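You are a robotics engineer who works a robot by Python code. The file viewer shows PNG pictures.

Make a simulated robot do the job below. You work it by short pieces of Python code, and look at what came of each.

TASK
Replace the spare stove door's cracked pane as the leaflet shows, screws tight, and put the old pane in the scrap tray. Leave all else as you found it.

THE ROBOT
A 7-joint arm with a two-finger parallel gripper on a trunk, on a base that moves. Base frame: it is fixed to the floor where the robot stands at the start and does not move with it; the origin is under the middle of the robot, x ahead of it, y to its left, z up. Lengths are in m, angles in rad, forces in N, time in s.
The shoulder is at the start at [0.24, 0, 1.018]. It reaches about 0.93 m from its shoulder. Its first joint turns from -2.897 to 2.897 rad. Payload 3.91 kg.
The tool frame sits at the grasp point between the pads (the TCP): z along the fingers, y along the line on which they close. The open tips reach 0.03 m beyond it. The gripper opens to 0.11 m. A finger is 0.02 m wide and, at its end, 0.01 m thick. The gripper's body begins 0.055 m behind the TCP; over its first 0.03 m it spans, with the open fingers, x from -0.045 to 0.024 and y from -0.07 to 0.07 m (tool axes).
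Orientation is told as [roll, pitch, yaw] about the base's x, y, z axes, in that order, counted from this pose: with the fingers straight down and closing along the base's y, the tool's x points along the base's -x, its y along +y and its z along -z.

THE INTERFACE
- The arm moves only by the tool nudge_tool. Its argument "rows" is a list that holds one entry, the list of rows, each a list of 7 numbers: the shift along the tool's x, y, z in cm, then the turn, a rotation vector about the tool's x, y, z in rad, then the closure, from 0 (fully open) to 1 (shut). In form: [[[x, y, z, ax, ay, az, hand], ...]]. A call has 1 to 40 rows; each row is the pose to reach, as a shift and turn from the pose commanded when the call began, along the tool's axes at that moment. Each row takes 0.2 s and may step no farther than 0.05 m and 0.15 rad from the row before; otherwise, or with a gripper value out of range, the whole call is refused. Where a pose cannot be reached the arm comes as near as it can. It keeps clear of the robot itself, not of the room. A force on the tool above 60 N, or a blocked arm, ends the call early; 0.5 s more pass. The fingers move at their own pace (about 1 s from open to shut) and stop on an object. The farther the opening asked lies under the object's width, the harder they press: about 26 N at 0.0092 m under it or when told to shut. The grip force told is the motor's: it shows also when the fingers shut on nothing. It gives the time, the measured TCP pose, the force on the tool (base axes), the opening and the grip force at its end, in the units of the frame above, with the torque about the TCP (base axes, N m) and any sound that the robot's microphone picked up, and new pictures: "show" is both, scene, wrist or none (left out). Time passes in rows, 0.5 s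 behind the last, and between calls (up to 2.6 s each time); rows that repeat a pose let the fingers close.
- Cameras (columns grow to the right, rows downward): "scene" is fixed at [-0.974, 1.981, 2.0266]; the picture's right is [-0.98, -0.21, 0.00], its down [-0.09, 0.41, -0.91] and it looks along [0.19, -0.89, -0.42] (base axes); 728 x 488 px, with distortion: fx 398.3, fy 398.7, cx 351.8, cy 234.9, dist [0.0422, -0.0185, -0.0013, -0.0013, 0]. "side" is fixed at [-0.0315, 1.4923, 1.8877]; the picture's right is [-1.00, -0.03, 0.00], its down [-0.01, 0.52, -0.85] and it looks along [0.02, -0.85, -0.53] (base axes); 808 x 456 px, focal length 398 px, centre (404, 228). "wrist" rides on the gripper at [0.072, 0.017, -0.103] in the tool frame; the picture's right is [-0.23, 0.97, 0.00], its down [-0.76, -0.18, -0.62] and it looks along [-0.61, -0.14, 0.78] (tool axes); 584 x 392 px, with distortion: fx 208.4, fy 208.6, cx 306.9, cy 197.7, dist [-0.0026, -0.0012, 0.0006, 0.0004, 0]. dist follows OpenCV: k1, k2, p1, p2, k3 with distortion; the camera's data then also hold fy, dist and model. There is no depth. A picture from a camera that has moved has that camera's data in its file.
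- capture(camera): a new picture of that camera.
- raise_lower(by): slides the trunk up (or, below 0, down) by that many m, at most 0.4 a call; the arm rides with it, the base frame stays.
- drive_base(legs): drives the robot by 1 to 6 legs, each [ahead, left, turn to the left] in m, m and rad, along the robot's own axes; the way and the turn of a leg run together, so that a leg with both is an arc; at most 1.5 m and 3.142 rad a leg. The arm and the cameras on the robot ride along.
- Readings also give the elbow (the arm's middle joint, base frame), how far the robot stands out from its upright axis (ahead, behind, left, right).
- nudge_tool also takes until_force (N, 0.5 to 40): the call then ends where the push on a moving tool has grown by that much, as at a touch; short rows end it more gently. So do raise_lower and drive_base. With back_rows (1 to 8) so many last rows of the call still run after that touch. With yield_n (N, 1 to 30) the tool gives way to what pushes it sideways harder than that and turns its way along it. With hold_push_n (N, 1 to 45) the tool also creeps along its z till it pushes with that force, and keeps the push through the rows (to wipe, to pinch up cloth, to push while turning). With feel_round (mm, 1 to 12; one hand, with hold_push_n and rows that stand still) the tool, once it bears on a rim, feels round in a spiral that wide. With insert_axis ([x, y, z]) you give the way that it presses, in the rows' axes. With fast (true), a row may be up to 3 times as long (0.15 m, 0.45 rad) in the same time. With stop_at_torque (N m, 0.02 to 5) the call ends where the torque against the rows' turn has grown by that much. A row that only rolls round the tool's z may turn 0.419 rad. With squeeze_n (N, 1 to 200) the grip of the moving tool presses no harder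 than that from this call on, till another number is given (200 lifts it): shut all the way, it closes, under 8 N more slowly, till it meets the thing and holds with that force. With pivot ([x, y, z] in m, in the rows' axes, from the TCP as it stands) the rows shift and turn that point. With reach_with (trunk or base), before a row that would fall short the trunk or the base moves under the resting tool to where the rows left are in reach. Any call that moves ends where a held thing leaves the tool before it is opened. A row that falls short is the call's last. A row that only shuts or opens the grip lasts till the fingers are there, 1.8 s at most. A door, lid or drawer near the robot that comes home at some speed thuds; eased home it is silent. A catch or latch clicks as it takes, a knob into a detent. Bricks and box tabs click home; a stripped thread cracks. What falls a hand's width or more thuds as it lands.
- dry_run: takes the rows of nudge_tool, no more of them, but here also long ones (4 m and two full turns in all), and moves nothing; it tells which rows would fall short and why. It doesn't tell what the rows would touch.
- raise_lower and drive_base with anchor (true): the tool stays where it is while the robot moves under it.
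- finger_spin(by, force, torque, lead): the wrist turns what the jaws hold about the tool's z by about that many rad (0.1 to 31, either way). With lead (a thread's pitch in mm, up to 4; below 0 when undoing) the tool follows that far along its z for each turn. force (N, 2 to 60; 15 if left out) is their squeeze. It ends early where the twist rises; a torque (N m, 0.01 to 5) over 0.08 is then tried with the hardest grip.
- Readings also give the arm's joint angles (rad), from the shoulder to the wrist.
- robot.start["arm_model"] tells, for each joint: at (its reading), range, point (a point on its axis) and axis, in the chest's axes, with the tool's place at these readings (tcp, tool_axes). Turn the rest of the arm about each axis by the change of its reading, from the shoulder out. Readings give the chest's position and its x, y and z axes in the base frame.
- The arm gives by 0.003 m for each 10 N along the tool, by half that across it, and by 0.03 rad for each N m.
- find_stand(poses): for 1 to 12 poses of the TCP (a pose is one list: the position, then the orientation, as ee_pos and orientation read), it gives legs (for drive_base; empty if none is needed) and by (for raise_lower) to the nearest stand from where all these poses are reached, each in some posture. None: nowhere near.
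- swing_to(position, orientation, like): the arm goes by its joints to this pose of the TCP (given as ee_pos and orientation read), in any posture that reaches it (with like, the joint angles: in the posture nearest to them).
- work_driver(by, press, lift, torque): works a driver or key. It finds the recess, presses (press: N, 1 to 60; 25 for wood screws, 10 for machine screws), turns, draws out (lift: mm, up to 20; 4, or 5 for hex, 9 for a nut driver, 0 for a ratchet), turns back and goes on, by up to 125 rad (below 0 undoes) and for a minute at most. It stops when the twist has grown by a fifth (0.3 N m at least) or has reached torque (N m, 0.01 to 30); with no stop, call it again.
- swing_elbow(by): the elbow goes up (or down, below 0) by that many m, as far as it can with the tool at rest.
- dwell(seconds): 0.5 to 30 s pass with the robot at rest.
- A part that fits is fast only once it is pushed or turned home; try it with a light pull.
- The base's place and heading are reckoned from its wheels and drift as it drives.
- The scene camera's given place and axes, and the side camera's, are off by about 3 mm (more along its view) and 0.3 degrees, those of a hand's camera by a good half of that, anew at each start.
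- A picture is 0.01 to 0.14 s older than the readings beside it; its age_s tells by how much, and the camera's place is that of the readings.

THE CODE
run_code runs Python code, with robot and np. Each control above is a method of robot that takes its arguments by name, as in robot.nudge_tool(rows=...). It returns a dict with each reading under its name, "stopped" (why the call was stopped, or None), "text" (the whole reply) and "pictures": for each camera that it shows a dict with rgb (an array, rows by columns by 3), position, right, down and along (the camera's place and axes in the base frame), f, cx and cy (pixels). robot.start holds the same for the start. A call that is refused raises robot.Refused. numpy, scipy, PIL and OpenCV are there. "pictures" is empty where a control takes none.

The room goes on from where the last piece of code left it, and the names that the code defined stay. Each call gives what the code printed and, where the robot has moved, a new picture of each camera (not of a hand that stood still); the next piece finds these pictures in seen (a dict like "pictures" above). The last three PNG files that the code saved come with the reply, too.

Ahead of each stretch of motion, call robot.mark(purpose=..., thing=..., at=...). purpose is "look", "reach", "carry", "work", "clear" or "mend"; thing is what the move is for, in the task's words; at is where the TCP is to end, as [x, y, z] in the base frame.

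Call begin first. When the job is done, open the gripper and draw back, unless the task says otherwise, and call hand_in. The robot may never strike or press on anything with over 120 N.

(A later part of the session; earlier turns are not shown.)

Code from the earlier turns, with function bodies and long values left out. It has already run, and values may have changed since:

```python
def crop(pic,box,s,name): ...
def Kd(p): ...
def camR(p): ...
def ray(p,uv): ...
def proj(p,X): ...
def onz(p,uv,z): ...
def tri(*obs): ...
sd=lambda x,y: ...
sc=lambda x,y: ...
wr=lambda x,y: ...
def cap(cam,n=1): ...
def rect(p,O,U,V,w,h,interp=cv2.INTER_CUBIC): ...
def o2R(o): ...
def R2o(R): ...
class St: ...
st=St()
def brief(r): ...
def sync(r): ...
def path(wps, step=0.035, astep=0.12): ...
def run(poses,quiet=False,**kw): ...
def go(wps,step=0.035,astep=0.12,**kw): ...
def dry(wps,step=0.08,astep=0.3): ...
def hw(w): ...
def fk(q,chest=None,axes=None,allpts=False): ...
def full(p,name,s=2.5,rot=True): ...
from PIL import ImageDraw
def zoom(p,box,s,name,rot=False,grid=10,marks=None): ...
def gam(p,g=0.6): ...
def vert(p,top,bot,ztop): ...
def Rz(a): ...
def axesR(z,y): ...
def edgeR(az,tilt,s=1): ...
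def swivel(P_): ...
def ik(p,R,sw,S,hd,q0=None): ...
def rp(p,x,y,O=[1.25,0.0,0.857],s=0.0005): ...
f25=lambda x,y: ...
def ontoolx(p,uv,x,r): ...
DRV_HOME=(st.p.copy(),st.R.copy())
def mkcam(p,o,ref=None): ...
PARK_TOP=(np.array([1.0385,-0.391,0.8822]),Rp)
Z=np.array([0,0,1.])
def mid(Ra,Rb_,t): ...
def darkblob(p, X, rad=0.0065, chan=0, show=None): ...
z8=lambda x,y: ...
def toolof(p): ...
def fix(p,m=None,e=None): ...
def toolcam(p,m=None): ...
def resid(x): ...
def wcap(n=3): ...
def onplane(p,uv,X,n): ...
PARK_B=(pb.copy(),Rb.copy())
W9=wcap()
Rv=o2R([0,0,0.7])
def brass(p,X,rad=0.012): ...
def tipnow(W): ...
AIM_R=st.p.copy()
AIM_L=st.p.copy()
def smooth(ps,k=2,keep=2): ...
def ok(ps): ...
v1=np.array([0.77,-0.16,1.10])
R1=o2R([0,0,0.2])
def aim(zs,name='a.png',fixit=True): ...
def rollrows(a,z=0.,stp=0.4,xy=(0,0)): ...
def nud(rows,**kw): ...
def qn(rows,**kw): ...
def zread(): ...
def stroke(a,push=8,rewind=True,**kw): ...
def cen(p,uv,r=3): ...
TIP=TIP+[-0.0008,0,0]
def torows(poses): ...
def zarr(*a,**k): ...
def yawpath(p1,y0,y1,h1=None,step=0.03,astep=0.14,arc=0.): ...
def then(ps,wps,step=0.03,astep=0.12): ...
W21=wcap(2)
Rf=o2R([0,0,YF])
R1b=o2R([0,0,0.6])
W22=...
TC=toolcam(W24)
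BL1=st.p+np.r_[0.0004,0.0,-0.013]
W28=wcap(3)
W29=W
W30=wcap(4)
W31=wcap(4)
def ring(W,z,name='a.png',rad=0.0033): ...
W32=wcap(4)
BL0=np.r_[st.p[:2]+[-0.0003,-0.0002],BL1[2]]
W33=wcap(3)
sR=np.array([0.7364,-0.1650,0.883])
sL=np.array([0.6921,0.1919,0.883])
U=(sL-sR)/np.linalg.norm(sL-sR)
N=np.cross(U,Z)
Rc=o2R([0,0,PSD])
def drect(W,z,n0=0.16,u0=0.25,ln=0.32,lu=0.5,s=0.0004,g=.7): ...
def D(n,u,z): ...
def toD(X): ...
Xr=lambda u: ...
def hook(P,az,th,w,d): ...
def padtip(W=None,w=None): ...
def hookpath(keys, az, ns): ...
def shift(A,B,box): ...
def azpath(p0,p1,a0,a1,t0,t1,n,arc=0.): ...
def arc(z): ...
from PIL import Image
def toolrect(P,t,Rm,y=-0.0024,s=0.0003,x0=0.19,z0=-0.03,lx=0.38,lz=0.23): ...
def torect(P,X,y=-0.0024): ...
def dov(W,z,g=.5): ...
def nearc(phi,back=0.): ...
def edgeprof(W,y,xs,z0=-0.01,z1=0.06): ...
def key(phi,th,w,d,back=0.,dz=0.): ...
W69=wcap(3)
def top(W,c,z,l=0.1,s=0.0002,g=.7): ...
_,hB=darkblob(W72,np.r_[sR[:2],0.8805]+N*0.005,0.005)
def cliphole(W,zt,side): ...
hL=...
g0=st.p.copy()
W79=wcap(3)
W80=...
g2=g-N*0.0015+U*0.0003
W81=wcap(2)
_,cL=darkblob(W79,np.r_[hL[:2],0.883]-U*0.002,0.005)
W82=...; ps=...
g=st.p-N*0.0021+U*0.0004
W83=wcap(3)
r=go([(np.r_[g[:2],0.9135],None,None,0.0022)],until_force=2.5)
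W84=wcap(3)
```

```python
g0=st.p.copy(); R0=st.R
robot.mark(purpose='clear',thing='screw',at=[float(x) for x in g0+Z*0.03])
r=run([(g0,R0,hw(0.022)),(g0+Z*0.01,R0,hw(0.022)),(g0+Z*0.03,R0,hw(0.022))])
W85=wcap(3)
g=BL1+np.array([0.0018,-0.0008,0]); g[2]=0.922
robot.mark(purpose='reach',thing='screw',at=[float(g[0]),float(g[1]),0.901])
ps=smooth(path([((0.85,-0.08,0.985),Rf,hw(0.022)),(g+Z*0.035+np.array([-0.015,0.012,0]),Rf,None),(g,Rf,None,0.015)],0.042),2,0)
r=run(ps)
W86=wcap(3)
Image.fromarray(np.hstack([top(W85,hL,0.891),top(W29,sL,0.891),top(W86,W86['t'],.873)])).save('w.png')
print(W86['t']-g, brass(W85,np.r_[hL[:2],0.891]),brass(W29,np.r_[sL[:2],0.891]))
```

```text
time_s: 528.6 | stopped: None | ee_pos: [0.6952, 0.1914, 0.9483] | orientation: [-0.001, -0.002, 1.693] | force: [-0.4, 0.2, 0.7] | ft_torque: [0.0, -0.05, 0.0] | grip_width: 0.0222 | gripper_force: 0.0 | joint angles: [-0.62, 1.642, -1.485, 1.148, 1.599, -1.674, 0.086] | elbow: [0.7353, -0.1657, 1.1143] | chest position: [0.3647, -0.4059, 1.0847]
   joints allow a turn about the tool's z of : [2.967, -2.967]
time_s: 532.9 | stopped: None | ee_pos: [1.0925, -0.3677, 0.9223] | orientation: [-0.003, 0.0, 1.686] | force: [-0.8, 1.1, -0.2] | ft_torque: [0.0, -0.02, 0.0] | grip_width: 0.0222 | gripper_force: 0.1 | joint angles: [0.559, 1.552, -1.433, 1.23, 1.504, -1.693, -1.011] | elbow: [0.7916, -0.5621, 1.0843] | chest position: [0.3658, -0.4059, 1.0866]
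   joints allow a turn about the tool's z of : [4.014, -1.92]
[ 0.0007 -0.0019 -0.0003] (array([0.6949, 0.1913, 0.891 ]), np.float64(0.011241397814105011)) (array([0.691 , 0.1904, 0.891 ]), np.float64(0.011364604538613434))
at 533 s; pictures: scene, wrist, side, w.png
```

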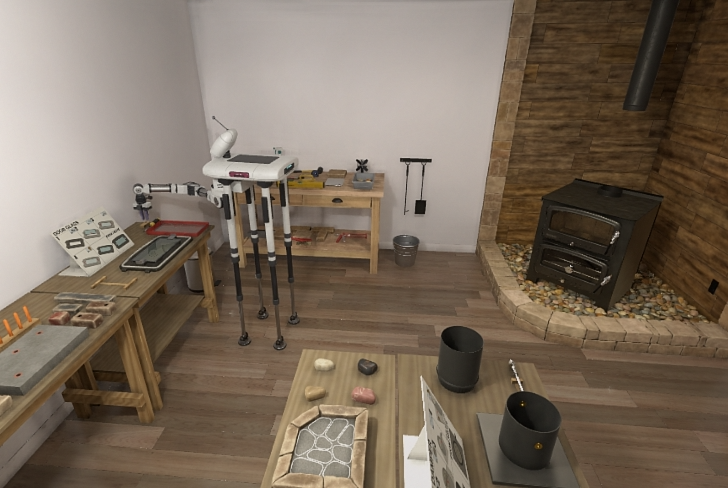

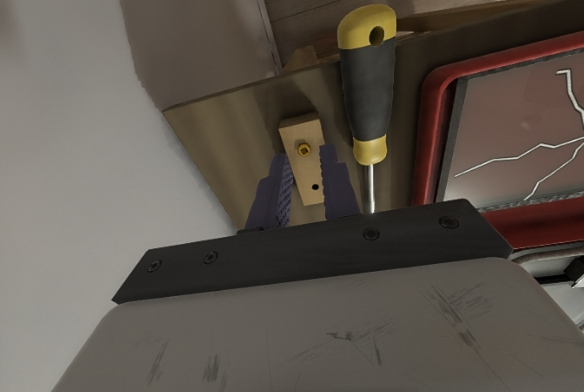

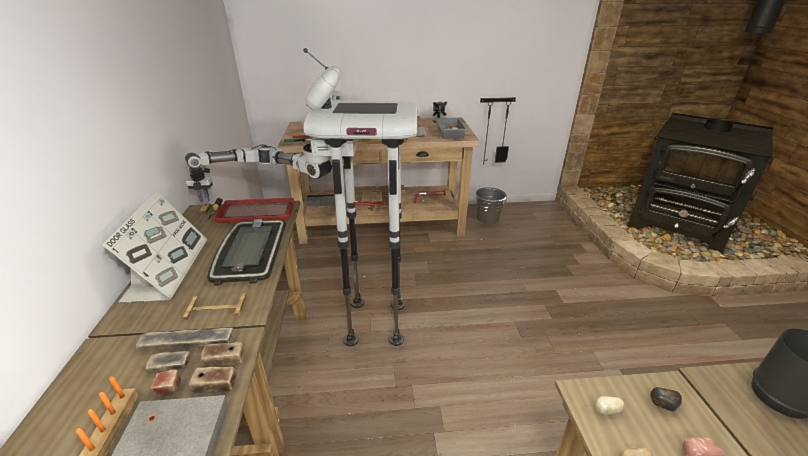

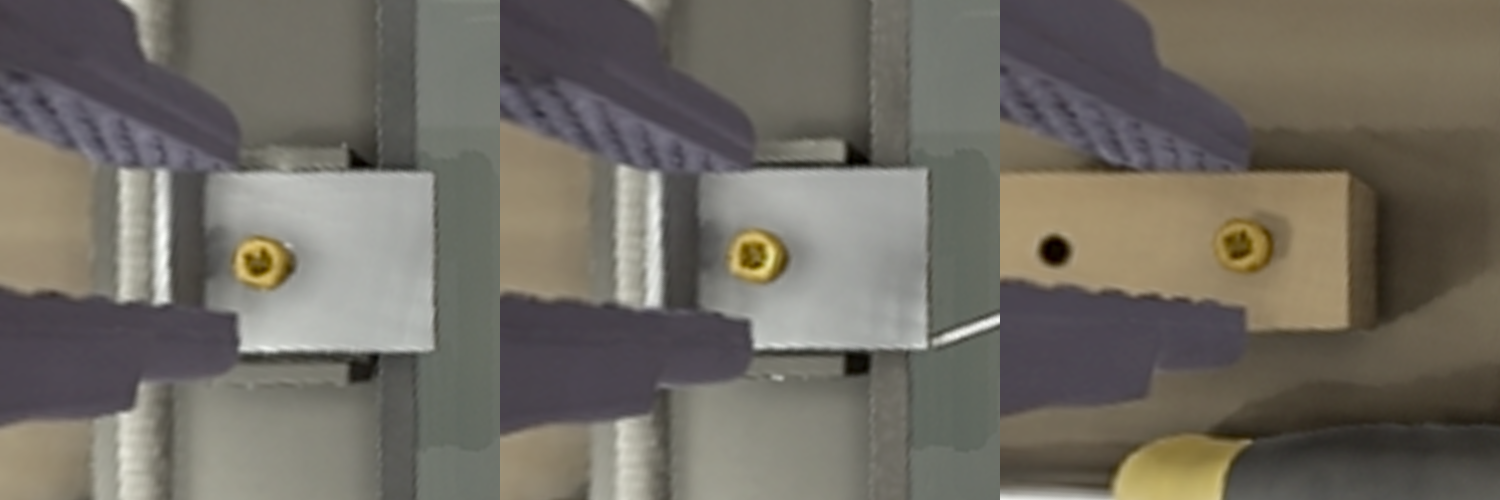

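```python
g2=g+N*0.0014+U*0.0004; g2[2]=0.9005
r=run(path([(g2+Z*0.011,None,None,0.011),(g2,None,None,0.0056)])+[(g2,Rf,1.0)])
if 0.007<r['grip_width']<0.013:
    hv=np.array([0.7408,-0.1645,0.9315])
    robot.mark(purpose='carry',thing='screw',at=[float(hv[0]),float(hv[1]),0.917])
    ps=smooth(path([(g2+Z*0.016,None,None,0.008),(g2+Z*0.055+np.array([-0.01,0.005,0]),None,None),(hv+Z*0.03-U*0.015+N*0.025,None,None),(hv+Z*0.008,None,None,0.02),(hv,None,None)],0.04),2,2)
    r=run(ps)
    W87=wcap(3); print(W87['t'],st.p)
    ring(W87,0.883,'a.png')
    Image.fromarray(np.hstack([zarr(gam(W,.8),(270,110,340,180),8) for W in (W87,W82,W31)])).save('w2.png')
```

```text
time_s: 534.5 | stopped: None | ee_pos: [1.0928, -0.3661, 0.9017] | orientation: [-0.004, 0.002, 1.686] | force: [-0.7, -1.1, -0.2] | ft_torque: [0.01, 0.0, -0.01] | grip_width: 0.0091 | gripper_force: 26.0 | joint angles: [0.555, 1.52, -1.445, 1.227, 1.478, -1.67, -1.012] | elbow: [0.7912, -0.5599, 1.0722] | chest position: [0.3657, -0.4058, 1.0866]
   joints allow a turn about the tool's z of : [4.014, -1.92]
time_s: 538.2 | stopped: None | ee_pos: [0.7407, -0.1616, 0.9323] | orientation: [-0.004, 0.002, 1.686] | force: [-0.3, 0.7, -0.1] | ft_torque: [0.0, 0.01, 0.0] | grip_width: 0.0091 | gripper_force: 26.2 | joint angles: [0.422, 1.642, -1.45, 2.264, 1.7, -1.62, 0.171] | elbow: [0.8109, -0.5189, 1.1176] | chest position: [0.3658, -0.4055, 1.086]
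   joints allow a turn about the tool's z of : [2.967, -3.142]
[ 0.7402 -0.1627  0.9318] [ 0.7408 -0.1645  0.9315]
tip [ 0.7396 -0.1622  0.8913] foot px [[305.1834 147.9146]]
at 538 s; pictures: scene, wrist, side, a.png, w2.png
```

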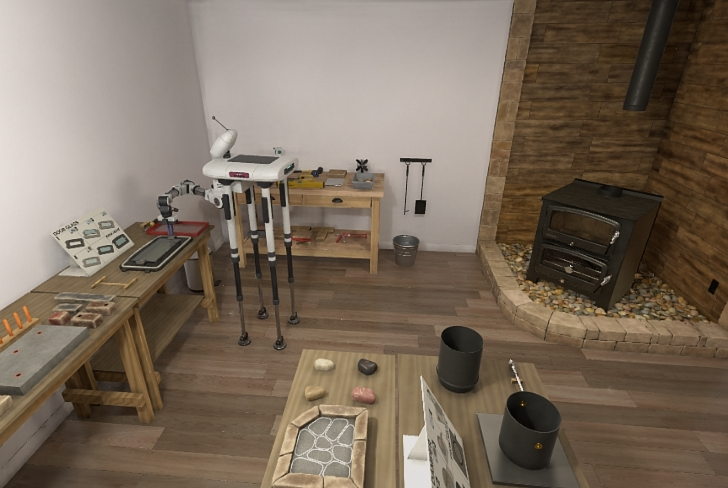

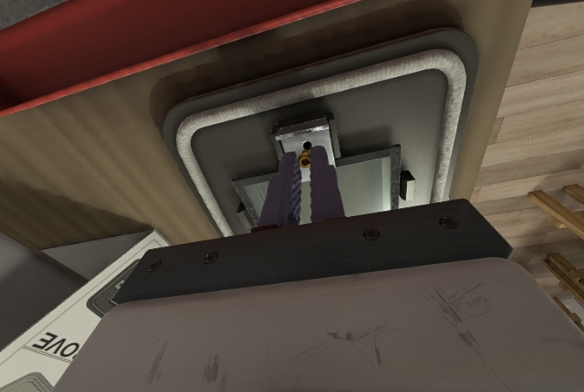

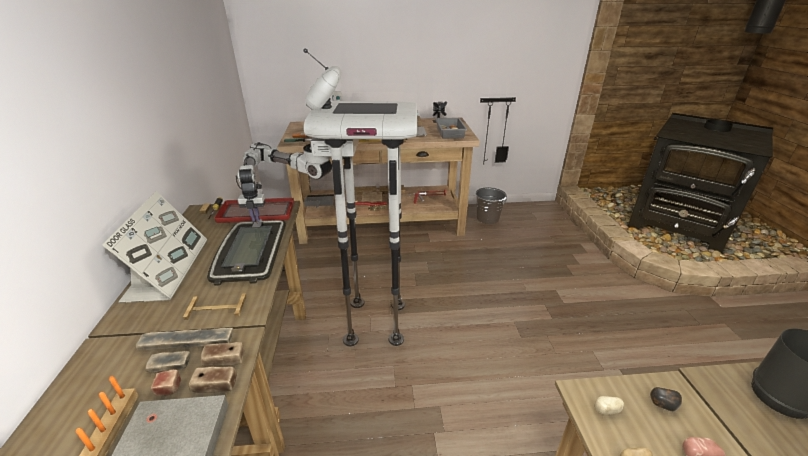

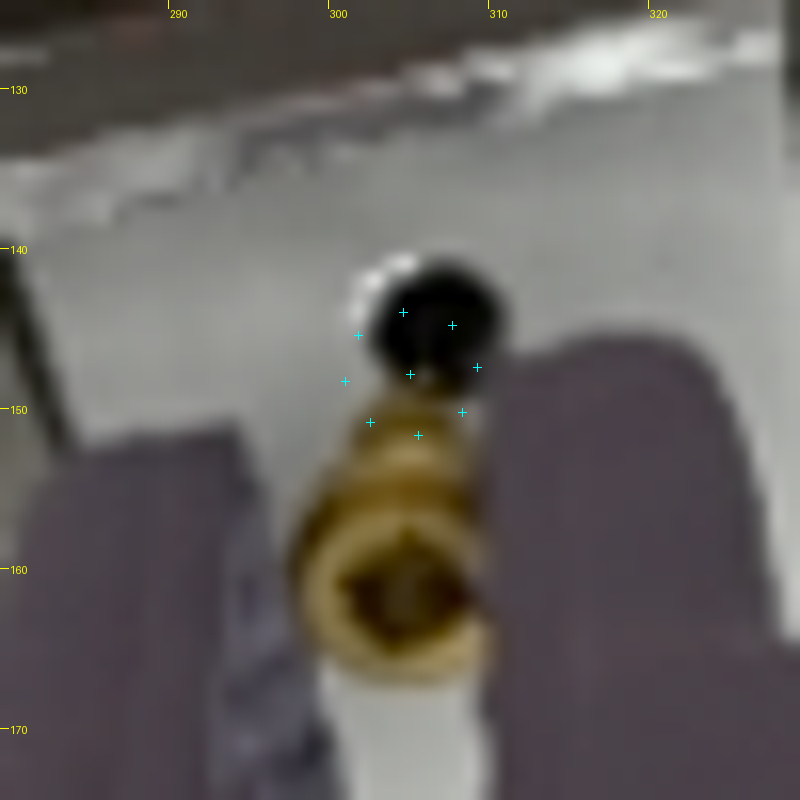

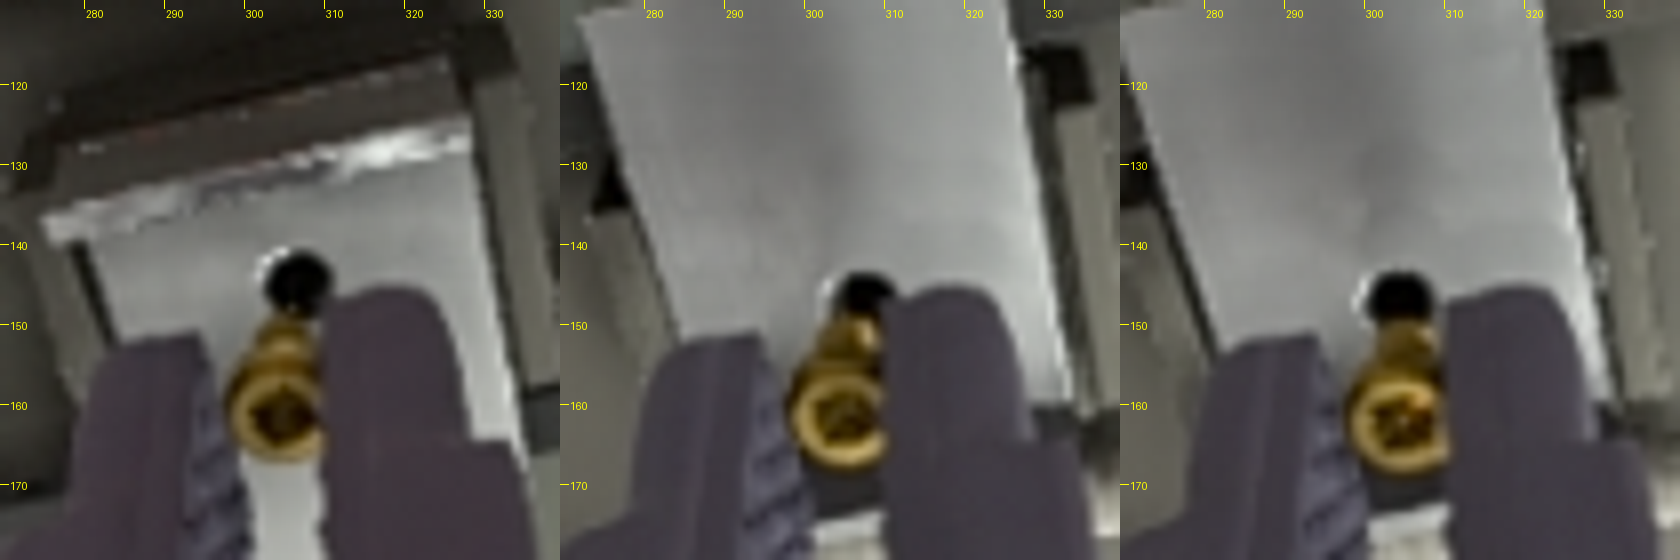

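```python
dl=onz(W87,(306.4,144.6),0.883)-onz(W87,(304.8,146.9),0.883); print(dl)
g=st.p+dl
robot.mark(purpose='carry',thing='screw',at=[float(g[0]),float(g[1]),0.917])
r=run([(g-Z*0.003,Rf,1.0),(g-Z*0.005,Rf,1.0)])
W88=wcap(3); ring(W88,0.883,'a.png')
Image.fromarray(np.hstack([zarr(gam(W,.8),(280,125,330,175),12) for W in (W88,W83)])).save('w2.png')
```

```text
[-0.0015 -0.0018  0.    ]
time_s: 539.1 | stopped: None | ee_pos: [0.7404, -0.1645, 0.9269] | orientation: [-0.004, 0.002, 1.686] | force: [0.3, 0.3, -0.2] | ft_torque: [0.03, 0.01, -0.01] | grip_width: 0.0091 | gripper_force: 26.0 | joint angles: [0.428, 1.634, -1.461, 2.272, 1.688, -1.614, 0.173] | elbow: [0.8059, -0.5151, 1.1148] | chest position: [0.3657, -0.4056, 1.0861]
   joints allow a turn about the tool's z of : [2.967, -3.142]
tip [ 0.7401 -0.1638  0.8855] foot px [[305.1099 151.2348]]
at 539 s; pictures: scene, wrist, side, a.png, w2.png
```

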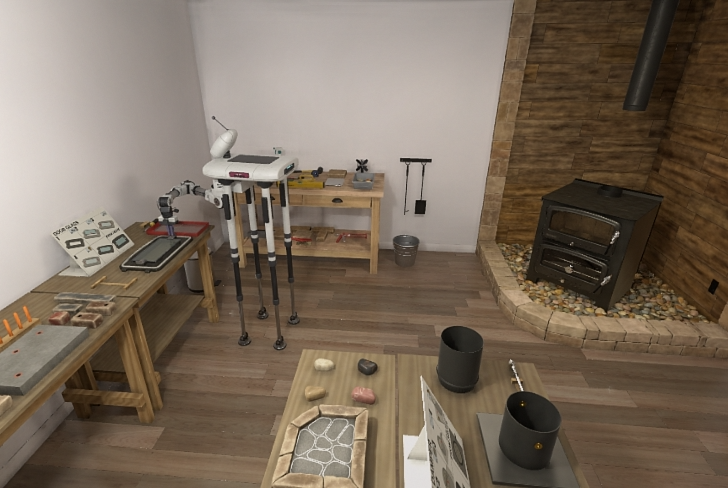

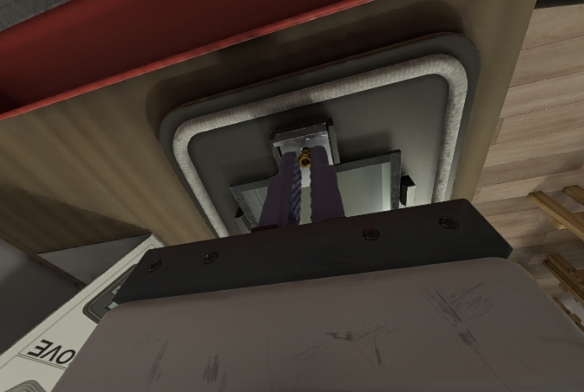

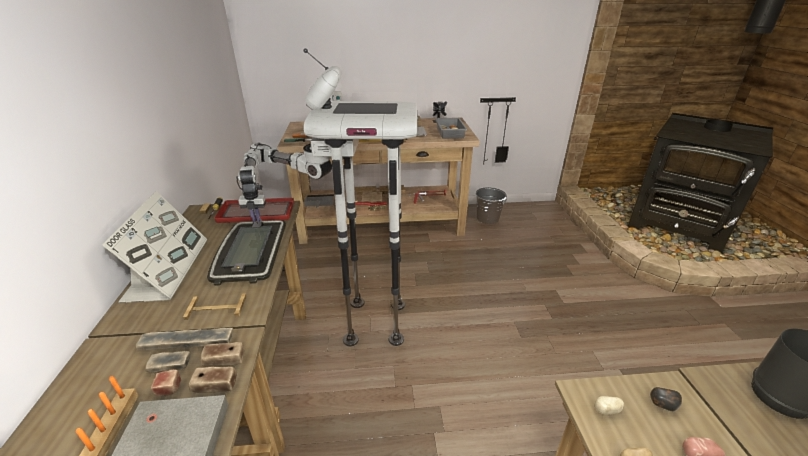

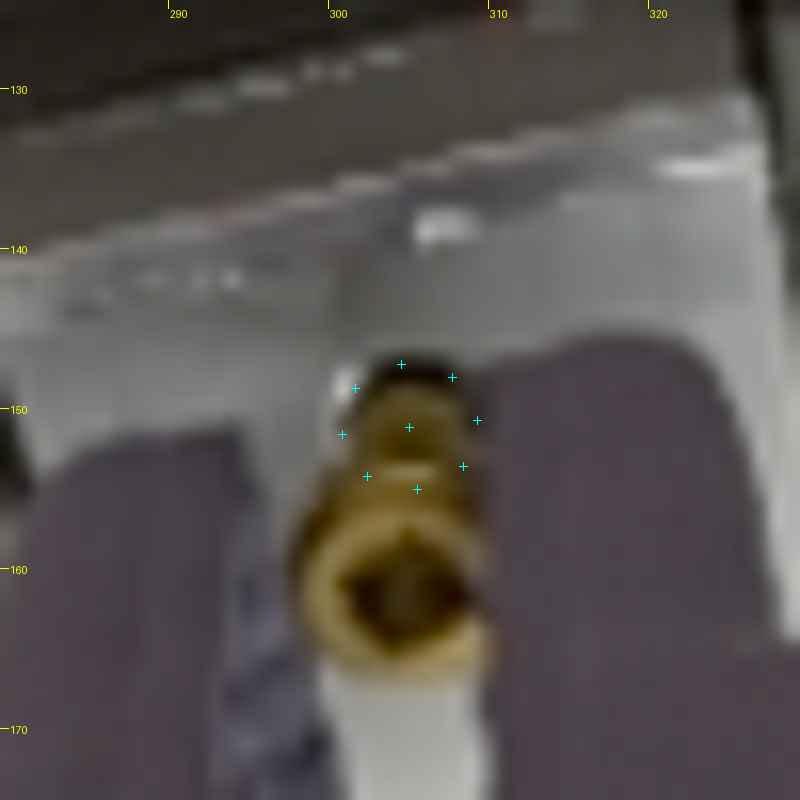

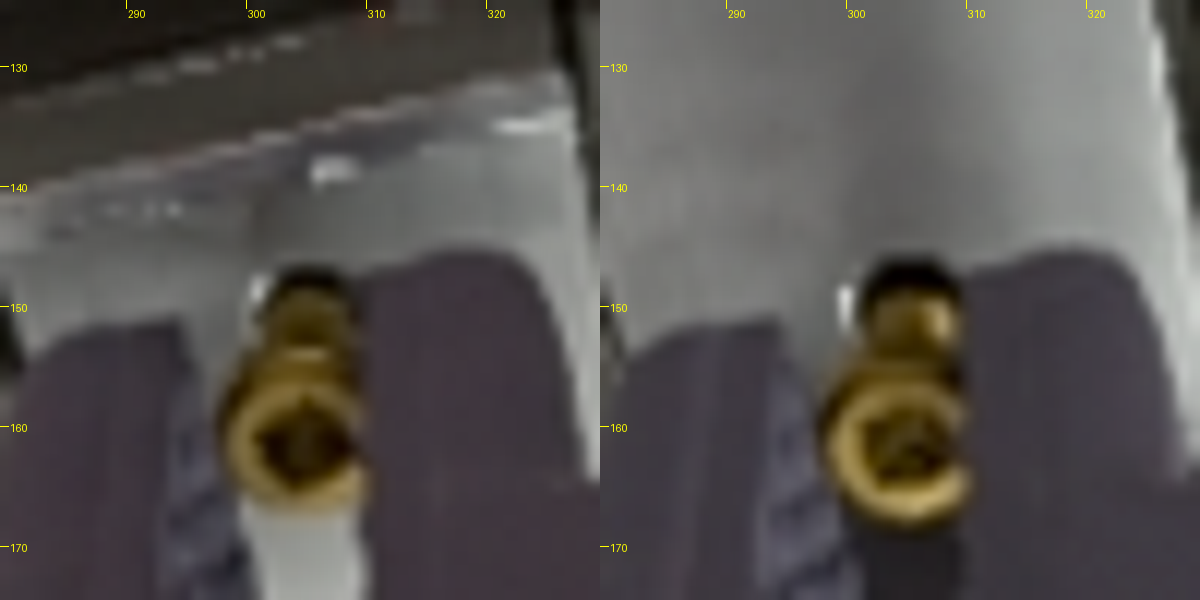

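```python
r=go([(np.r_[g[:2],0.9135]+U*0.0005,None,None,0.0022)],until_force=2.5)
W89=wcap(3); print(W89['t'])
Image.fromarray(np.hstack([zarr(gam(W,.8),(260,100,350,190),6) for W in (W89,W84)])).save('w2.png')
print(PARK_B,PARK_TOP,DRV_HOME,AIM_R,AIM_L,TIP,v1,R2o(R1),R2o(R1b),R2o(Rv))
for k in range(8,27):
    W=globals()['W%d'%k]
    if 't' in W: print(k,np.round(W['t'],4),np.round(R2o(W['R']),2))
```

```text
time_s: 540.8 | stopped: stopped in row 6: the force on the tool changed by as much as was asked; the commanded pose now lies on the row's line, as far along as the tool got | ee_pos: [0.7406, -0.1652, 0.9168] | orientation: [-0.004, 0.0, 1.686] | force: [-0.5, -0.4, 0.2] | ft_torque: [-0.01, 0.0, 0.03] | grip_width: 0.0091 | gripper_force: 26.2 | joint angles: [0.428, 1.621, -1.482, 2.276, 1.663, -1.606, 0.175] | elbow: [0.8082, -0.5207, 1.1056] | chest position: [0.3657, -0.4056, 1.0861]
   joints allow a turn about the tool's z of : [2.967, -3.142]
   stopped in row 6 : the force on the tool changed by as much as was asked; the commanded pose now lies on the row's line, as far along as the tool got
[ 0.7406 -0.1653  0.9187]
(array([ 1.0419, -0.4083,  0.8669]), array([[-0.0072,  0.9932, -0.1165],
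       [ 0.0615,  0.1167,  0.9913],
       [ 0.9981, -0.    , -0.062 ]])) (array([ 1.0385, -0.391 ,  0.8822]), array([[-0.1167,  0.9919,  0.0496],
       [ 0.9932,  0.1166,  0.0058],
       [ 0.    ,  0.05  , -0.9988]])) (array([ 1.0797, -0.1286,  0.88  ]), array([[-0.9609, -0.2763, -0.0194],
       [-0.277 ,  0.9585,  0.0672],
       [ 0.    ,  0.0699, -0.9976]])) [ 0.7365 -0.1674  1.0569] [0.6897 0.191  1.055 ] [-0.0024  0.0005  0.163 ] [ 0.77 -0.16  1.1 ] [-0.0021  0.0007 -1.493 ] [-0.0021  0.0007 -1.093 ] [-0.0021  0.0007 -0.993 ]
9 [ 1.0412 -0.4059  0.8673] [-1.51 -0.12 -3.03]
10 [ 0.7336 -0.1628  1.0871] [-0.   -0.   -0.99]
11 [ 0.7368 -0.1662  1.0574] [-0.    0.   -0.99]
12 [ 0.736  -0.165   1.0522] [-0.01 -0.   -2.02]
13 [0.6959 0.1882 1.0839] [ 0.  0. -1.]
14 [0.6908 0.1907 1.0572] [-0.    0.   -0.99]
15 [0.6925 0.1909 1.0511] [-0.    0.   -0.44]
16 [ 1.0382 -0.4082  0.9089] [-1.51 -0.12 -3.04]
17 [ 0.7355 -0.1629  1.0547] [-0.    0.01  2.57]
18 [0.6896 0.1935 1.059 ] [ 0.    0.   -2.24]
19 [0.6951 0.1942 1.0505] [0.   0.   2.16]
20 [0.6929 0.1937 1.053 ] [-0.01 -0.    2.16]
21 [ 1.042  -0.4103  0.8682] [-1.51 -0.13 -3.03]
22 [ 0.7348 -0.1647  0.9478] [-0.01 -0.   -0.01]
23 [ 0.737  -0.165   0.9163] [-0.    0.   -0.01]
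24 [ 0.7368 -0.1652  0.9334] [-0.  0. -0.]
25 [ 1.0899 -0.3692  0.9237] [-0.    0.   -0.01]
26 [ 1.0893 -0.367   0.9153] [-0.    0.   -0.01]
at 541 s; pictures: scene, wrist, side, w2.png
```

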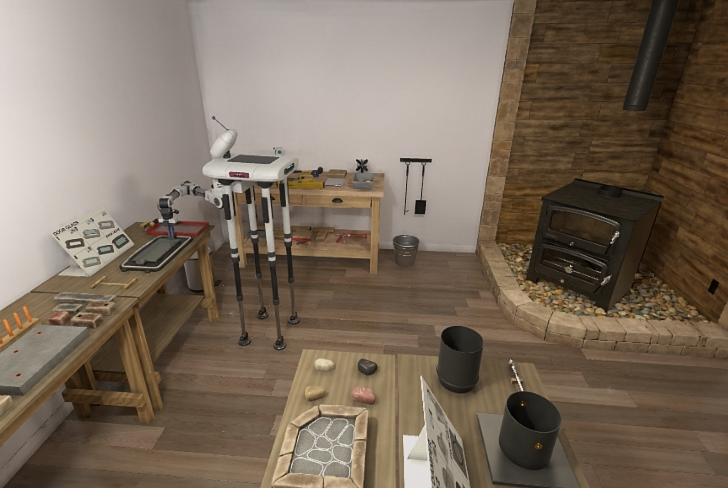

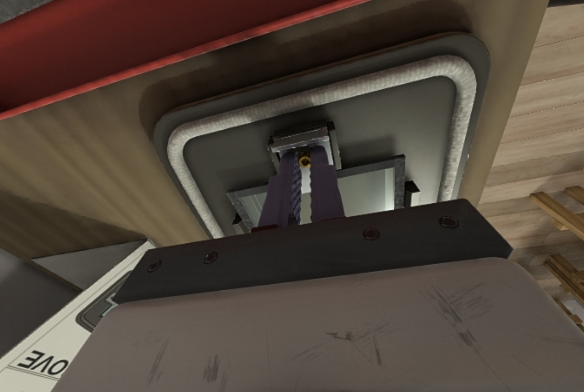

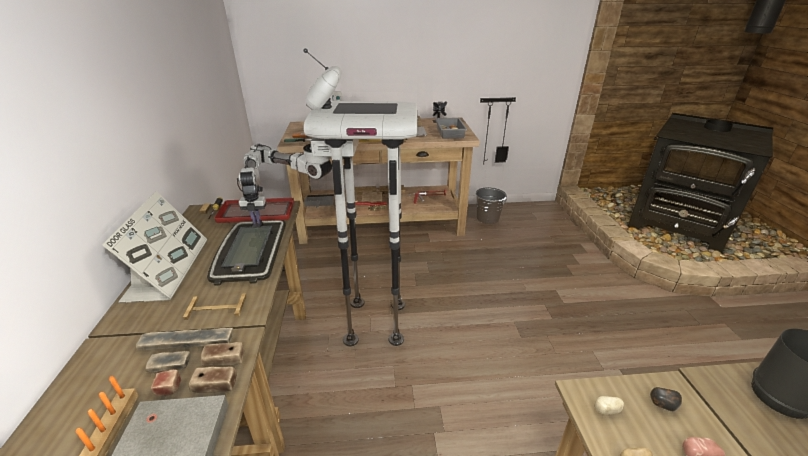

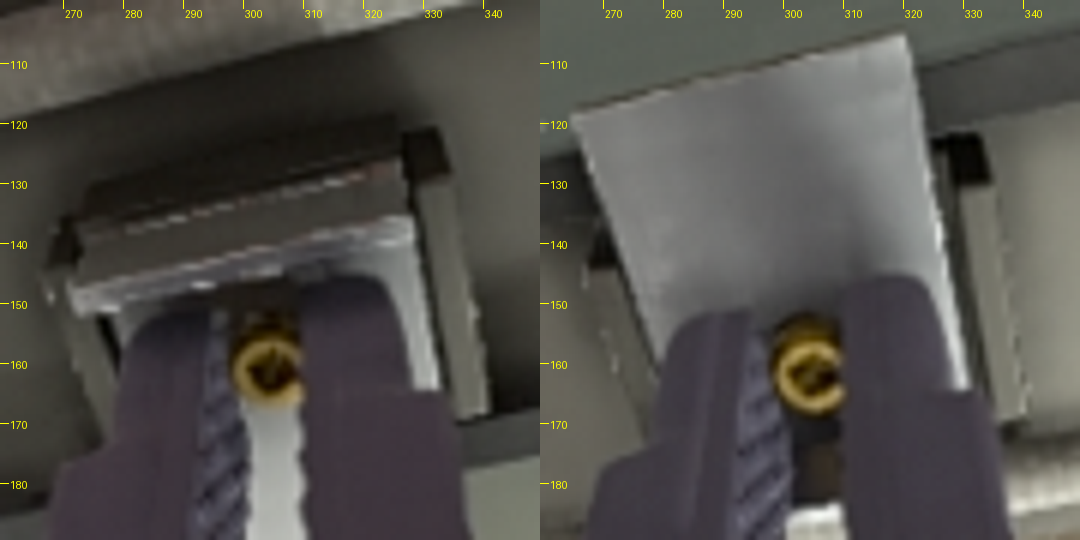

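```python
R0=np.diag([-1.,1.,-1.])
hh=st.h; sync(st.last); st.h=hh
print(st.p,R2o(st.R),R2o(Rf),R2o(Rv),R2o(R1),R2o(R1b),st.h)
print(np.round(st.R-W89['R'],3))
```

```text
[ 0.7406 -0.1652  0.9168] [-0.004  0.     1.686] [0.     0.     1.6878] [0.  0.  0.7] [0.  0.  0.2] [0.  0.  0.6] 1.0
[[ 0.     0.    -0.001]
 [-0.     0.     0.001]
 [-0.001  0.001 -0.   ]]
at 541 s; pictures: none, as the robot has not moved
```

```python
pb,Rb=PARK_B
def drv(W,off):
    ax=np.array([Rb[0,2],Rb[1,2],0]); ax/=np.linalg.norm(ax); sd=Rb[:,1]
    c=pb+off; im=Image.fromarray(rect(gam(W,.7),np.r_[c[:2],0.866]+ax*0.18+sd*0.04,-ax*0.26,-sd*0.08,1300,400)); d=ImageDraw.Draw(im)
    d.line([0,200,1300,200],fill='cyan'); d.line([900,0,900,400],fill='cyan'); return np.array(im)
off=np.array([0.003,0,0])
Image.fromarray(np.vstack([drv(W86,off),drv(W28,0*off),drv(W80,off),drv(W69,off)])).save('w.png')
full(gam(W21,.7),'w2.png',2,False)
```

```text
at 541 s; pictures: w.png, w2.png
```

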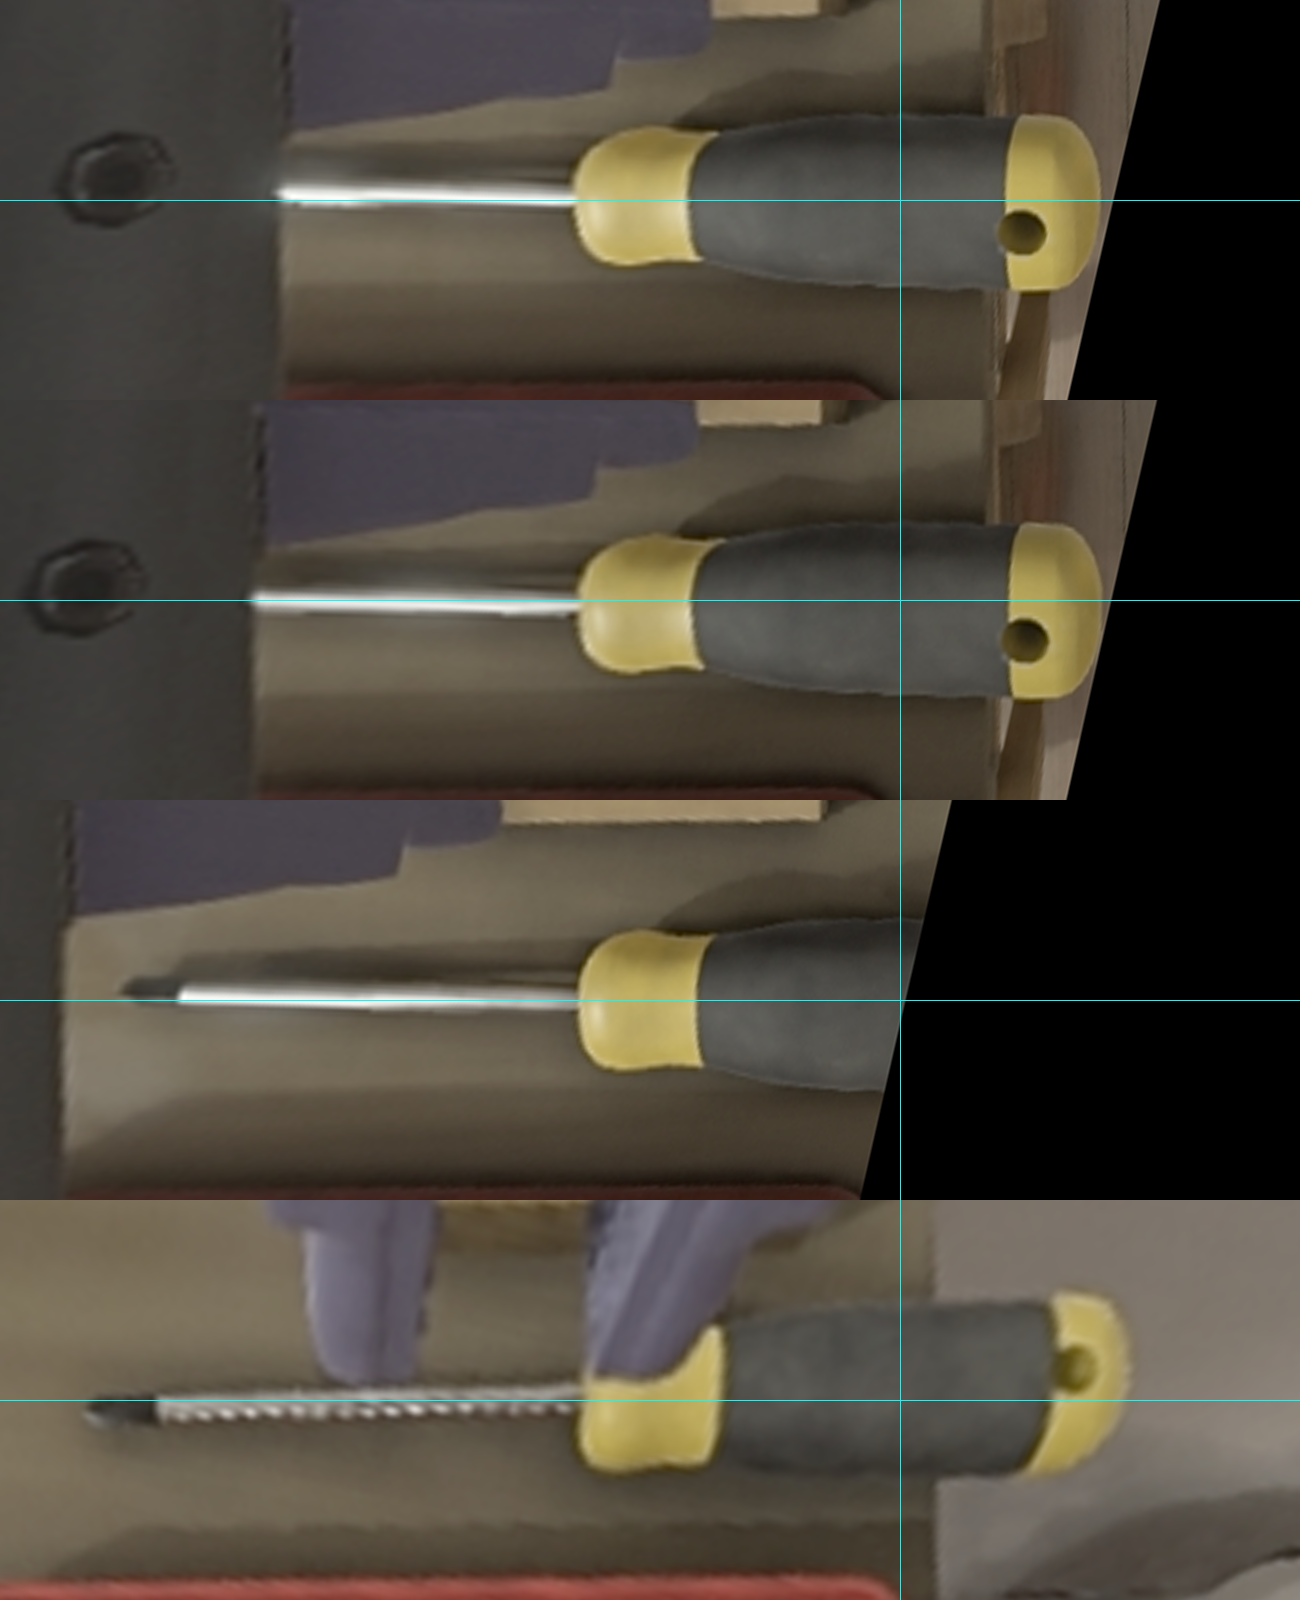

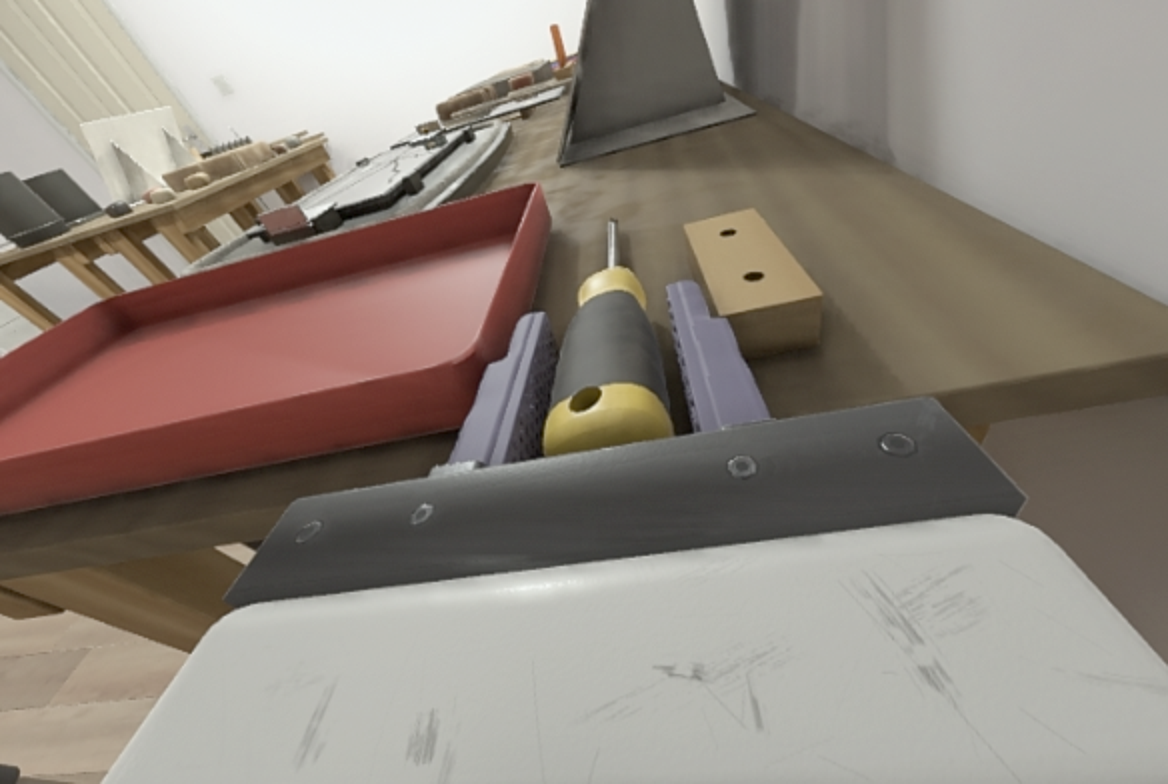

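```python
g0=st.p.copy(); Rg=st.R.copy()
robot.mark(purpose='clear',thing='screw',at=[float(x) for x in g0+Z*0.03])
r=run([(g0,Rg,hw(0.022)),(g0+Z*0.01,Rg,hw(0.022)),(g0+Z*0.032,Rg,hw(0.022))])
W90=wcap(3)
gb=pb+np.array([0.0027,-0.0005,0])
ps=smooth(path([((0.80,-0.21,1.0),R1b,hw(0.046)),((0.95,-0.34,0.995),mid(R1b,Rb,0.5),None),(gb+Z*0.06,Rb,None),(gb+Z*0.04,Rb,None)],0.035,0.14),2,0)
print(len(ps),min((p+R@[x,y,z])[2] for p,R,h in ps for x in(-.01,.01) for y in(-.035,.035) for z in (0.03,)))
if ok(ps):
    robot.mark(purpose='reach',thing='screwdriver',at=[float(x) for x in gb])
    r=run(ps)
    W91=wcap(3); print(W91['t']-st.p)
    Image.fromarray(np.vstack([drv(W91,gb-pb),drv(W21,0*off)])).save('w.png')
Image.fromarray(np.hstack([top(W90,hB,0.891),top(W22,sR,0.891)])).save('w2.png')
print(brass(W90,np.r_[hB[:2],0.891]),brass(W22,np.r_[sR[:2],0.891]))
```

```text
time_s: 542.2 | stopped: None | ee_pos: [0.7397, -0.1657, 0.9493] | orientation: [-0.004, 0.0, 1.686] | force: [-0.4, -0.2, 0.7] | ft_torque: [-0.03, -0.01, 0.0] | grip_width: 0.0221 | gripper_force: 0.1 | joint angles: [0.428, 1.653, -1.401, 2.262, 1.738, -1.649, 0.171] | elbow: [0.8062, -0.5183, 1.121] | chest position: [0.3657, -0.4056, 1.0861]
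   joints allow a turn about the tool's z of : [2.967, -3.142]
27 0.8950396363796573
every row is in reach
time_s: 548.1 | stopped: None | ee_pos: [1.0436, -0.4099, 0.9089] | orientation: [-0.017, 1.507, -1.474] | force: [0.3, -0.9, 0.2] | ft_torque: [0.04, -0.04, 0.01] | grip_width: 0.0459 | gripper_force: 0.1 | joint angles: [0.841, 1.059, -1.171, 1.059, 2.442, -1.587, 1.627] | elbow: [0.705, -0.621, 0.9232] | chest position: [0.3649, -0.4052, 1.0859]
   joints allow a turn about the tool's z of : [1.571, -4.712]
[-0.0011 -0.0007  0.0006]
(array([ 0.7394, -0.166 ,  0.891 ]), np.float64(0.010628274594658942)) (array([ 0.7355, -0.1647,  0.891 ]), np.float64(0.010799110359218779))
at 548 s; pictures: scene, wrist, side, w.png, w2.png
```

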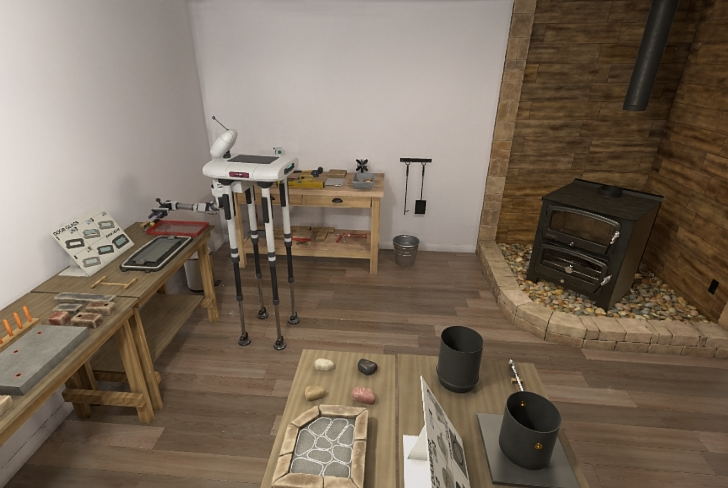

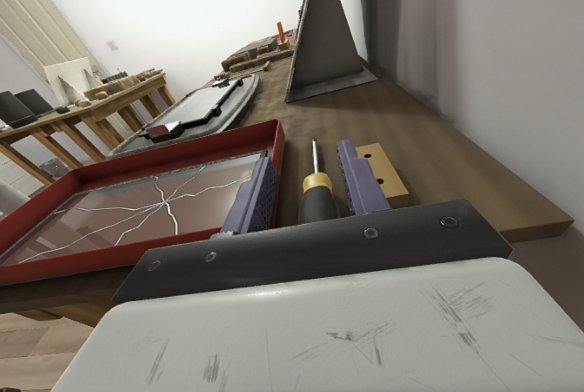

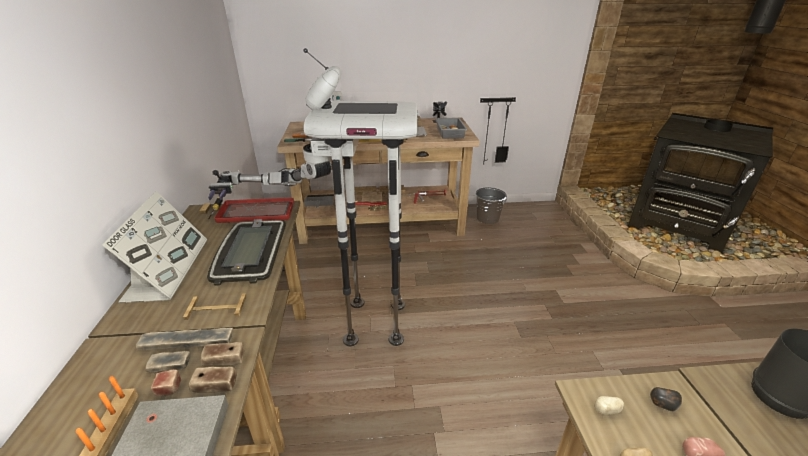

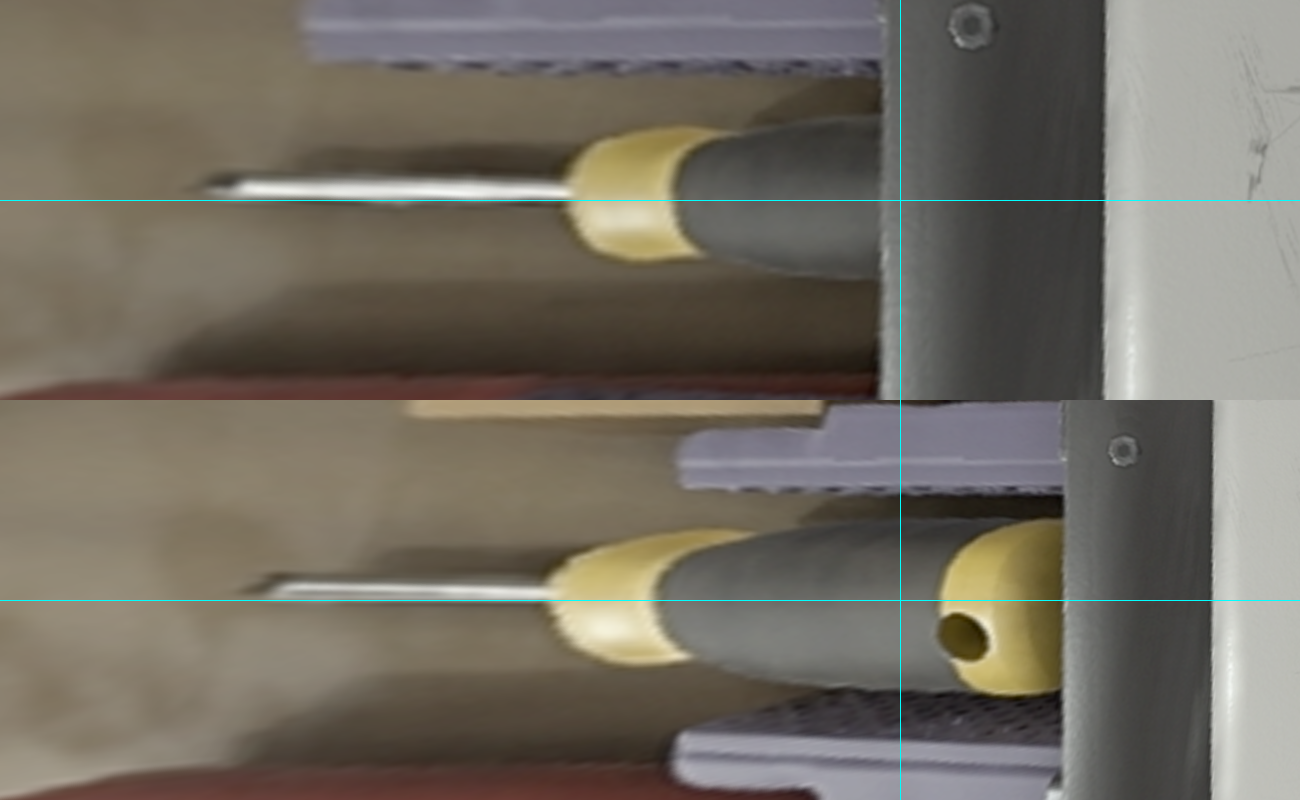

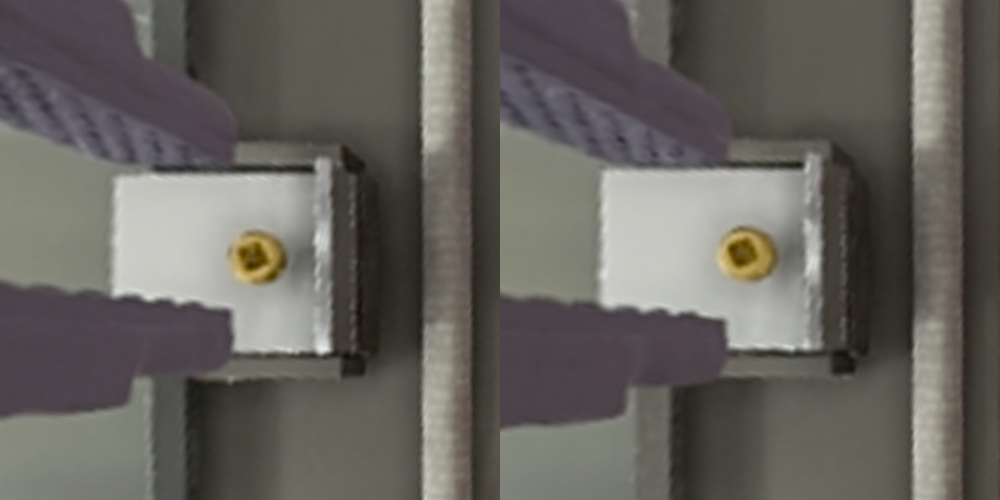

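```python
gb=gb+N*0.0018+U*0.0005; gb[2]=0.8662
robot.mark(purpose='reach',thing='screwdriver',at=[float(x) for x in gb])
r=go([(gb+Z*0.02,None,None,0.02),(gb,None,None,0.01)])
print(r['force'])
if np.linalg.norm(r['force'])<4:
    r=run([(gb,Rb,1.0)],squeeze_n=200)
    W92=wcap(3); print(W92['t'])
    Image.fromarray(np.hstack([zarr(gam(W,.8),(250,90,370,240),5,marks=proj(TC,[TIP])) for W in (W92,W9,W21)])).save('w2.png')
```

```text
time_s: 549.3 | stopped: None | ee_pos: [1.0442, -0.4091, 0.8676] | orientation: [-0.022, 1.506, -1.479] | force: [0.4, -0.8, -0.5] | ft_torque: [0.01, -0.02, 0.0] | grip_width: 0.0459 | gripper_force: 0.1 | joint angles: [0.806, 1.021, -1.171, 0.969, 2.41, -1.62, 1.546] | elbow: [0.7071, -0.6063, 0.9122] | chest position: [0.365, -0.4052, 1.0859]
   joints allow a turn about the tool's z of : [1.571, -4.712]
[0.4, -0.8, -0.5]
time_s: 550.3 | stopped: None | ee_pos: [1.0442, -0.4091, 0.8676] | orientation: [-0.023, 1.508, -1.477] | force: [-0.2, 0.1, -0.6] | ft_torque: [-0.01, 0.04, 0.03] | grip_width: 0.0328 | gripper_force: 26.3 | joint angles: [0.806, 1.023, -1.171, 0.969, 2.41, -1.62, 1.546] | elbow: [0.7071, -0.6063, 0.9122] | chest position: [0.3649, -0.4052, 1.0859]
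   mean force : [-0.17, -0.07, -0.05]
   joints allow a turn about the tool's z of : [1.571, -4.712]
[ 1.0464 -0.4095  0.8665]
at 550 s; pictures: scene, wrist, side, w2.png
```

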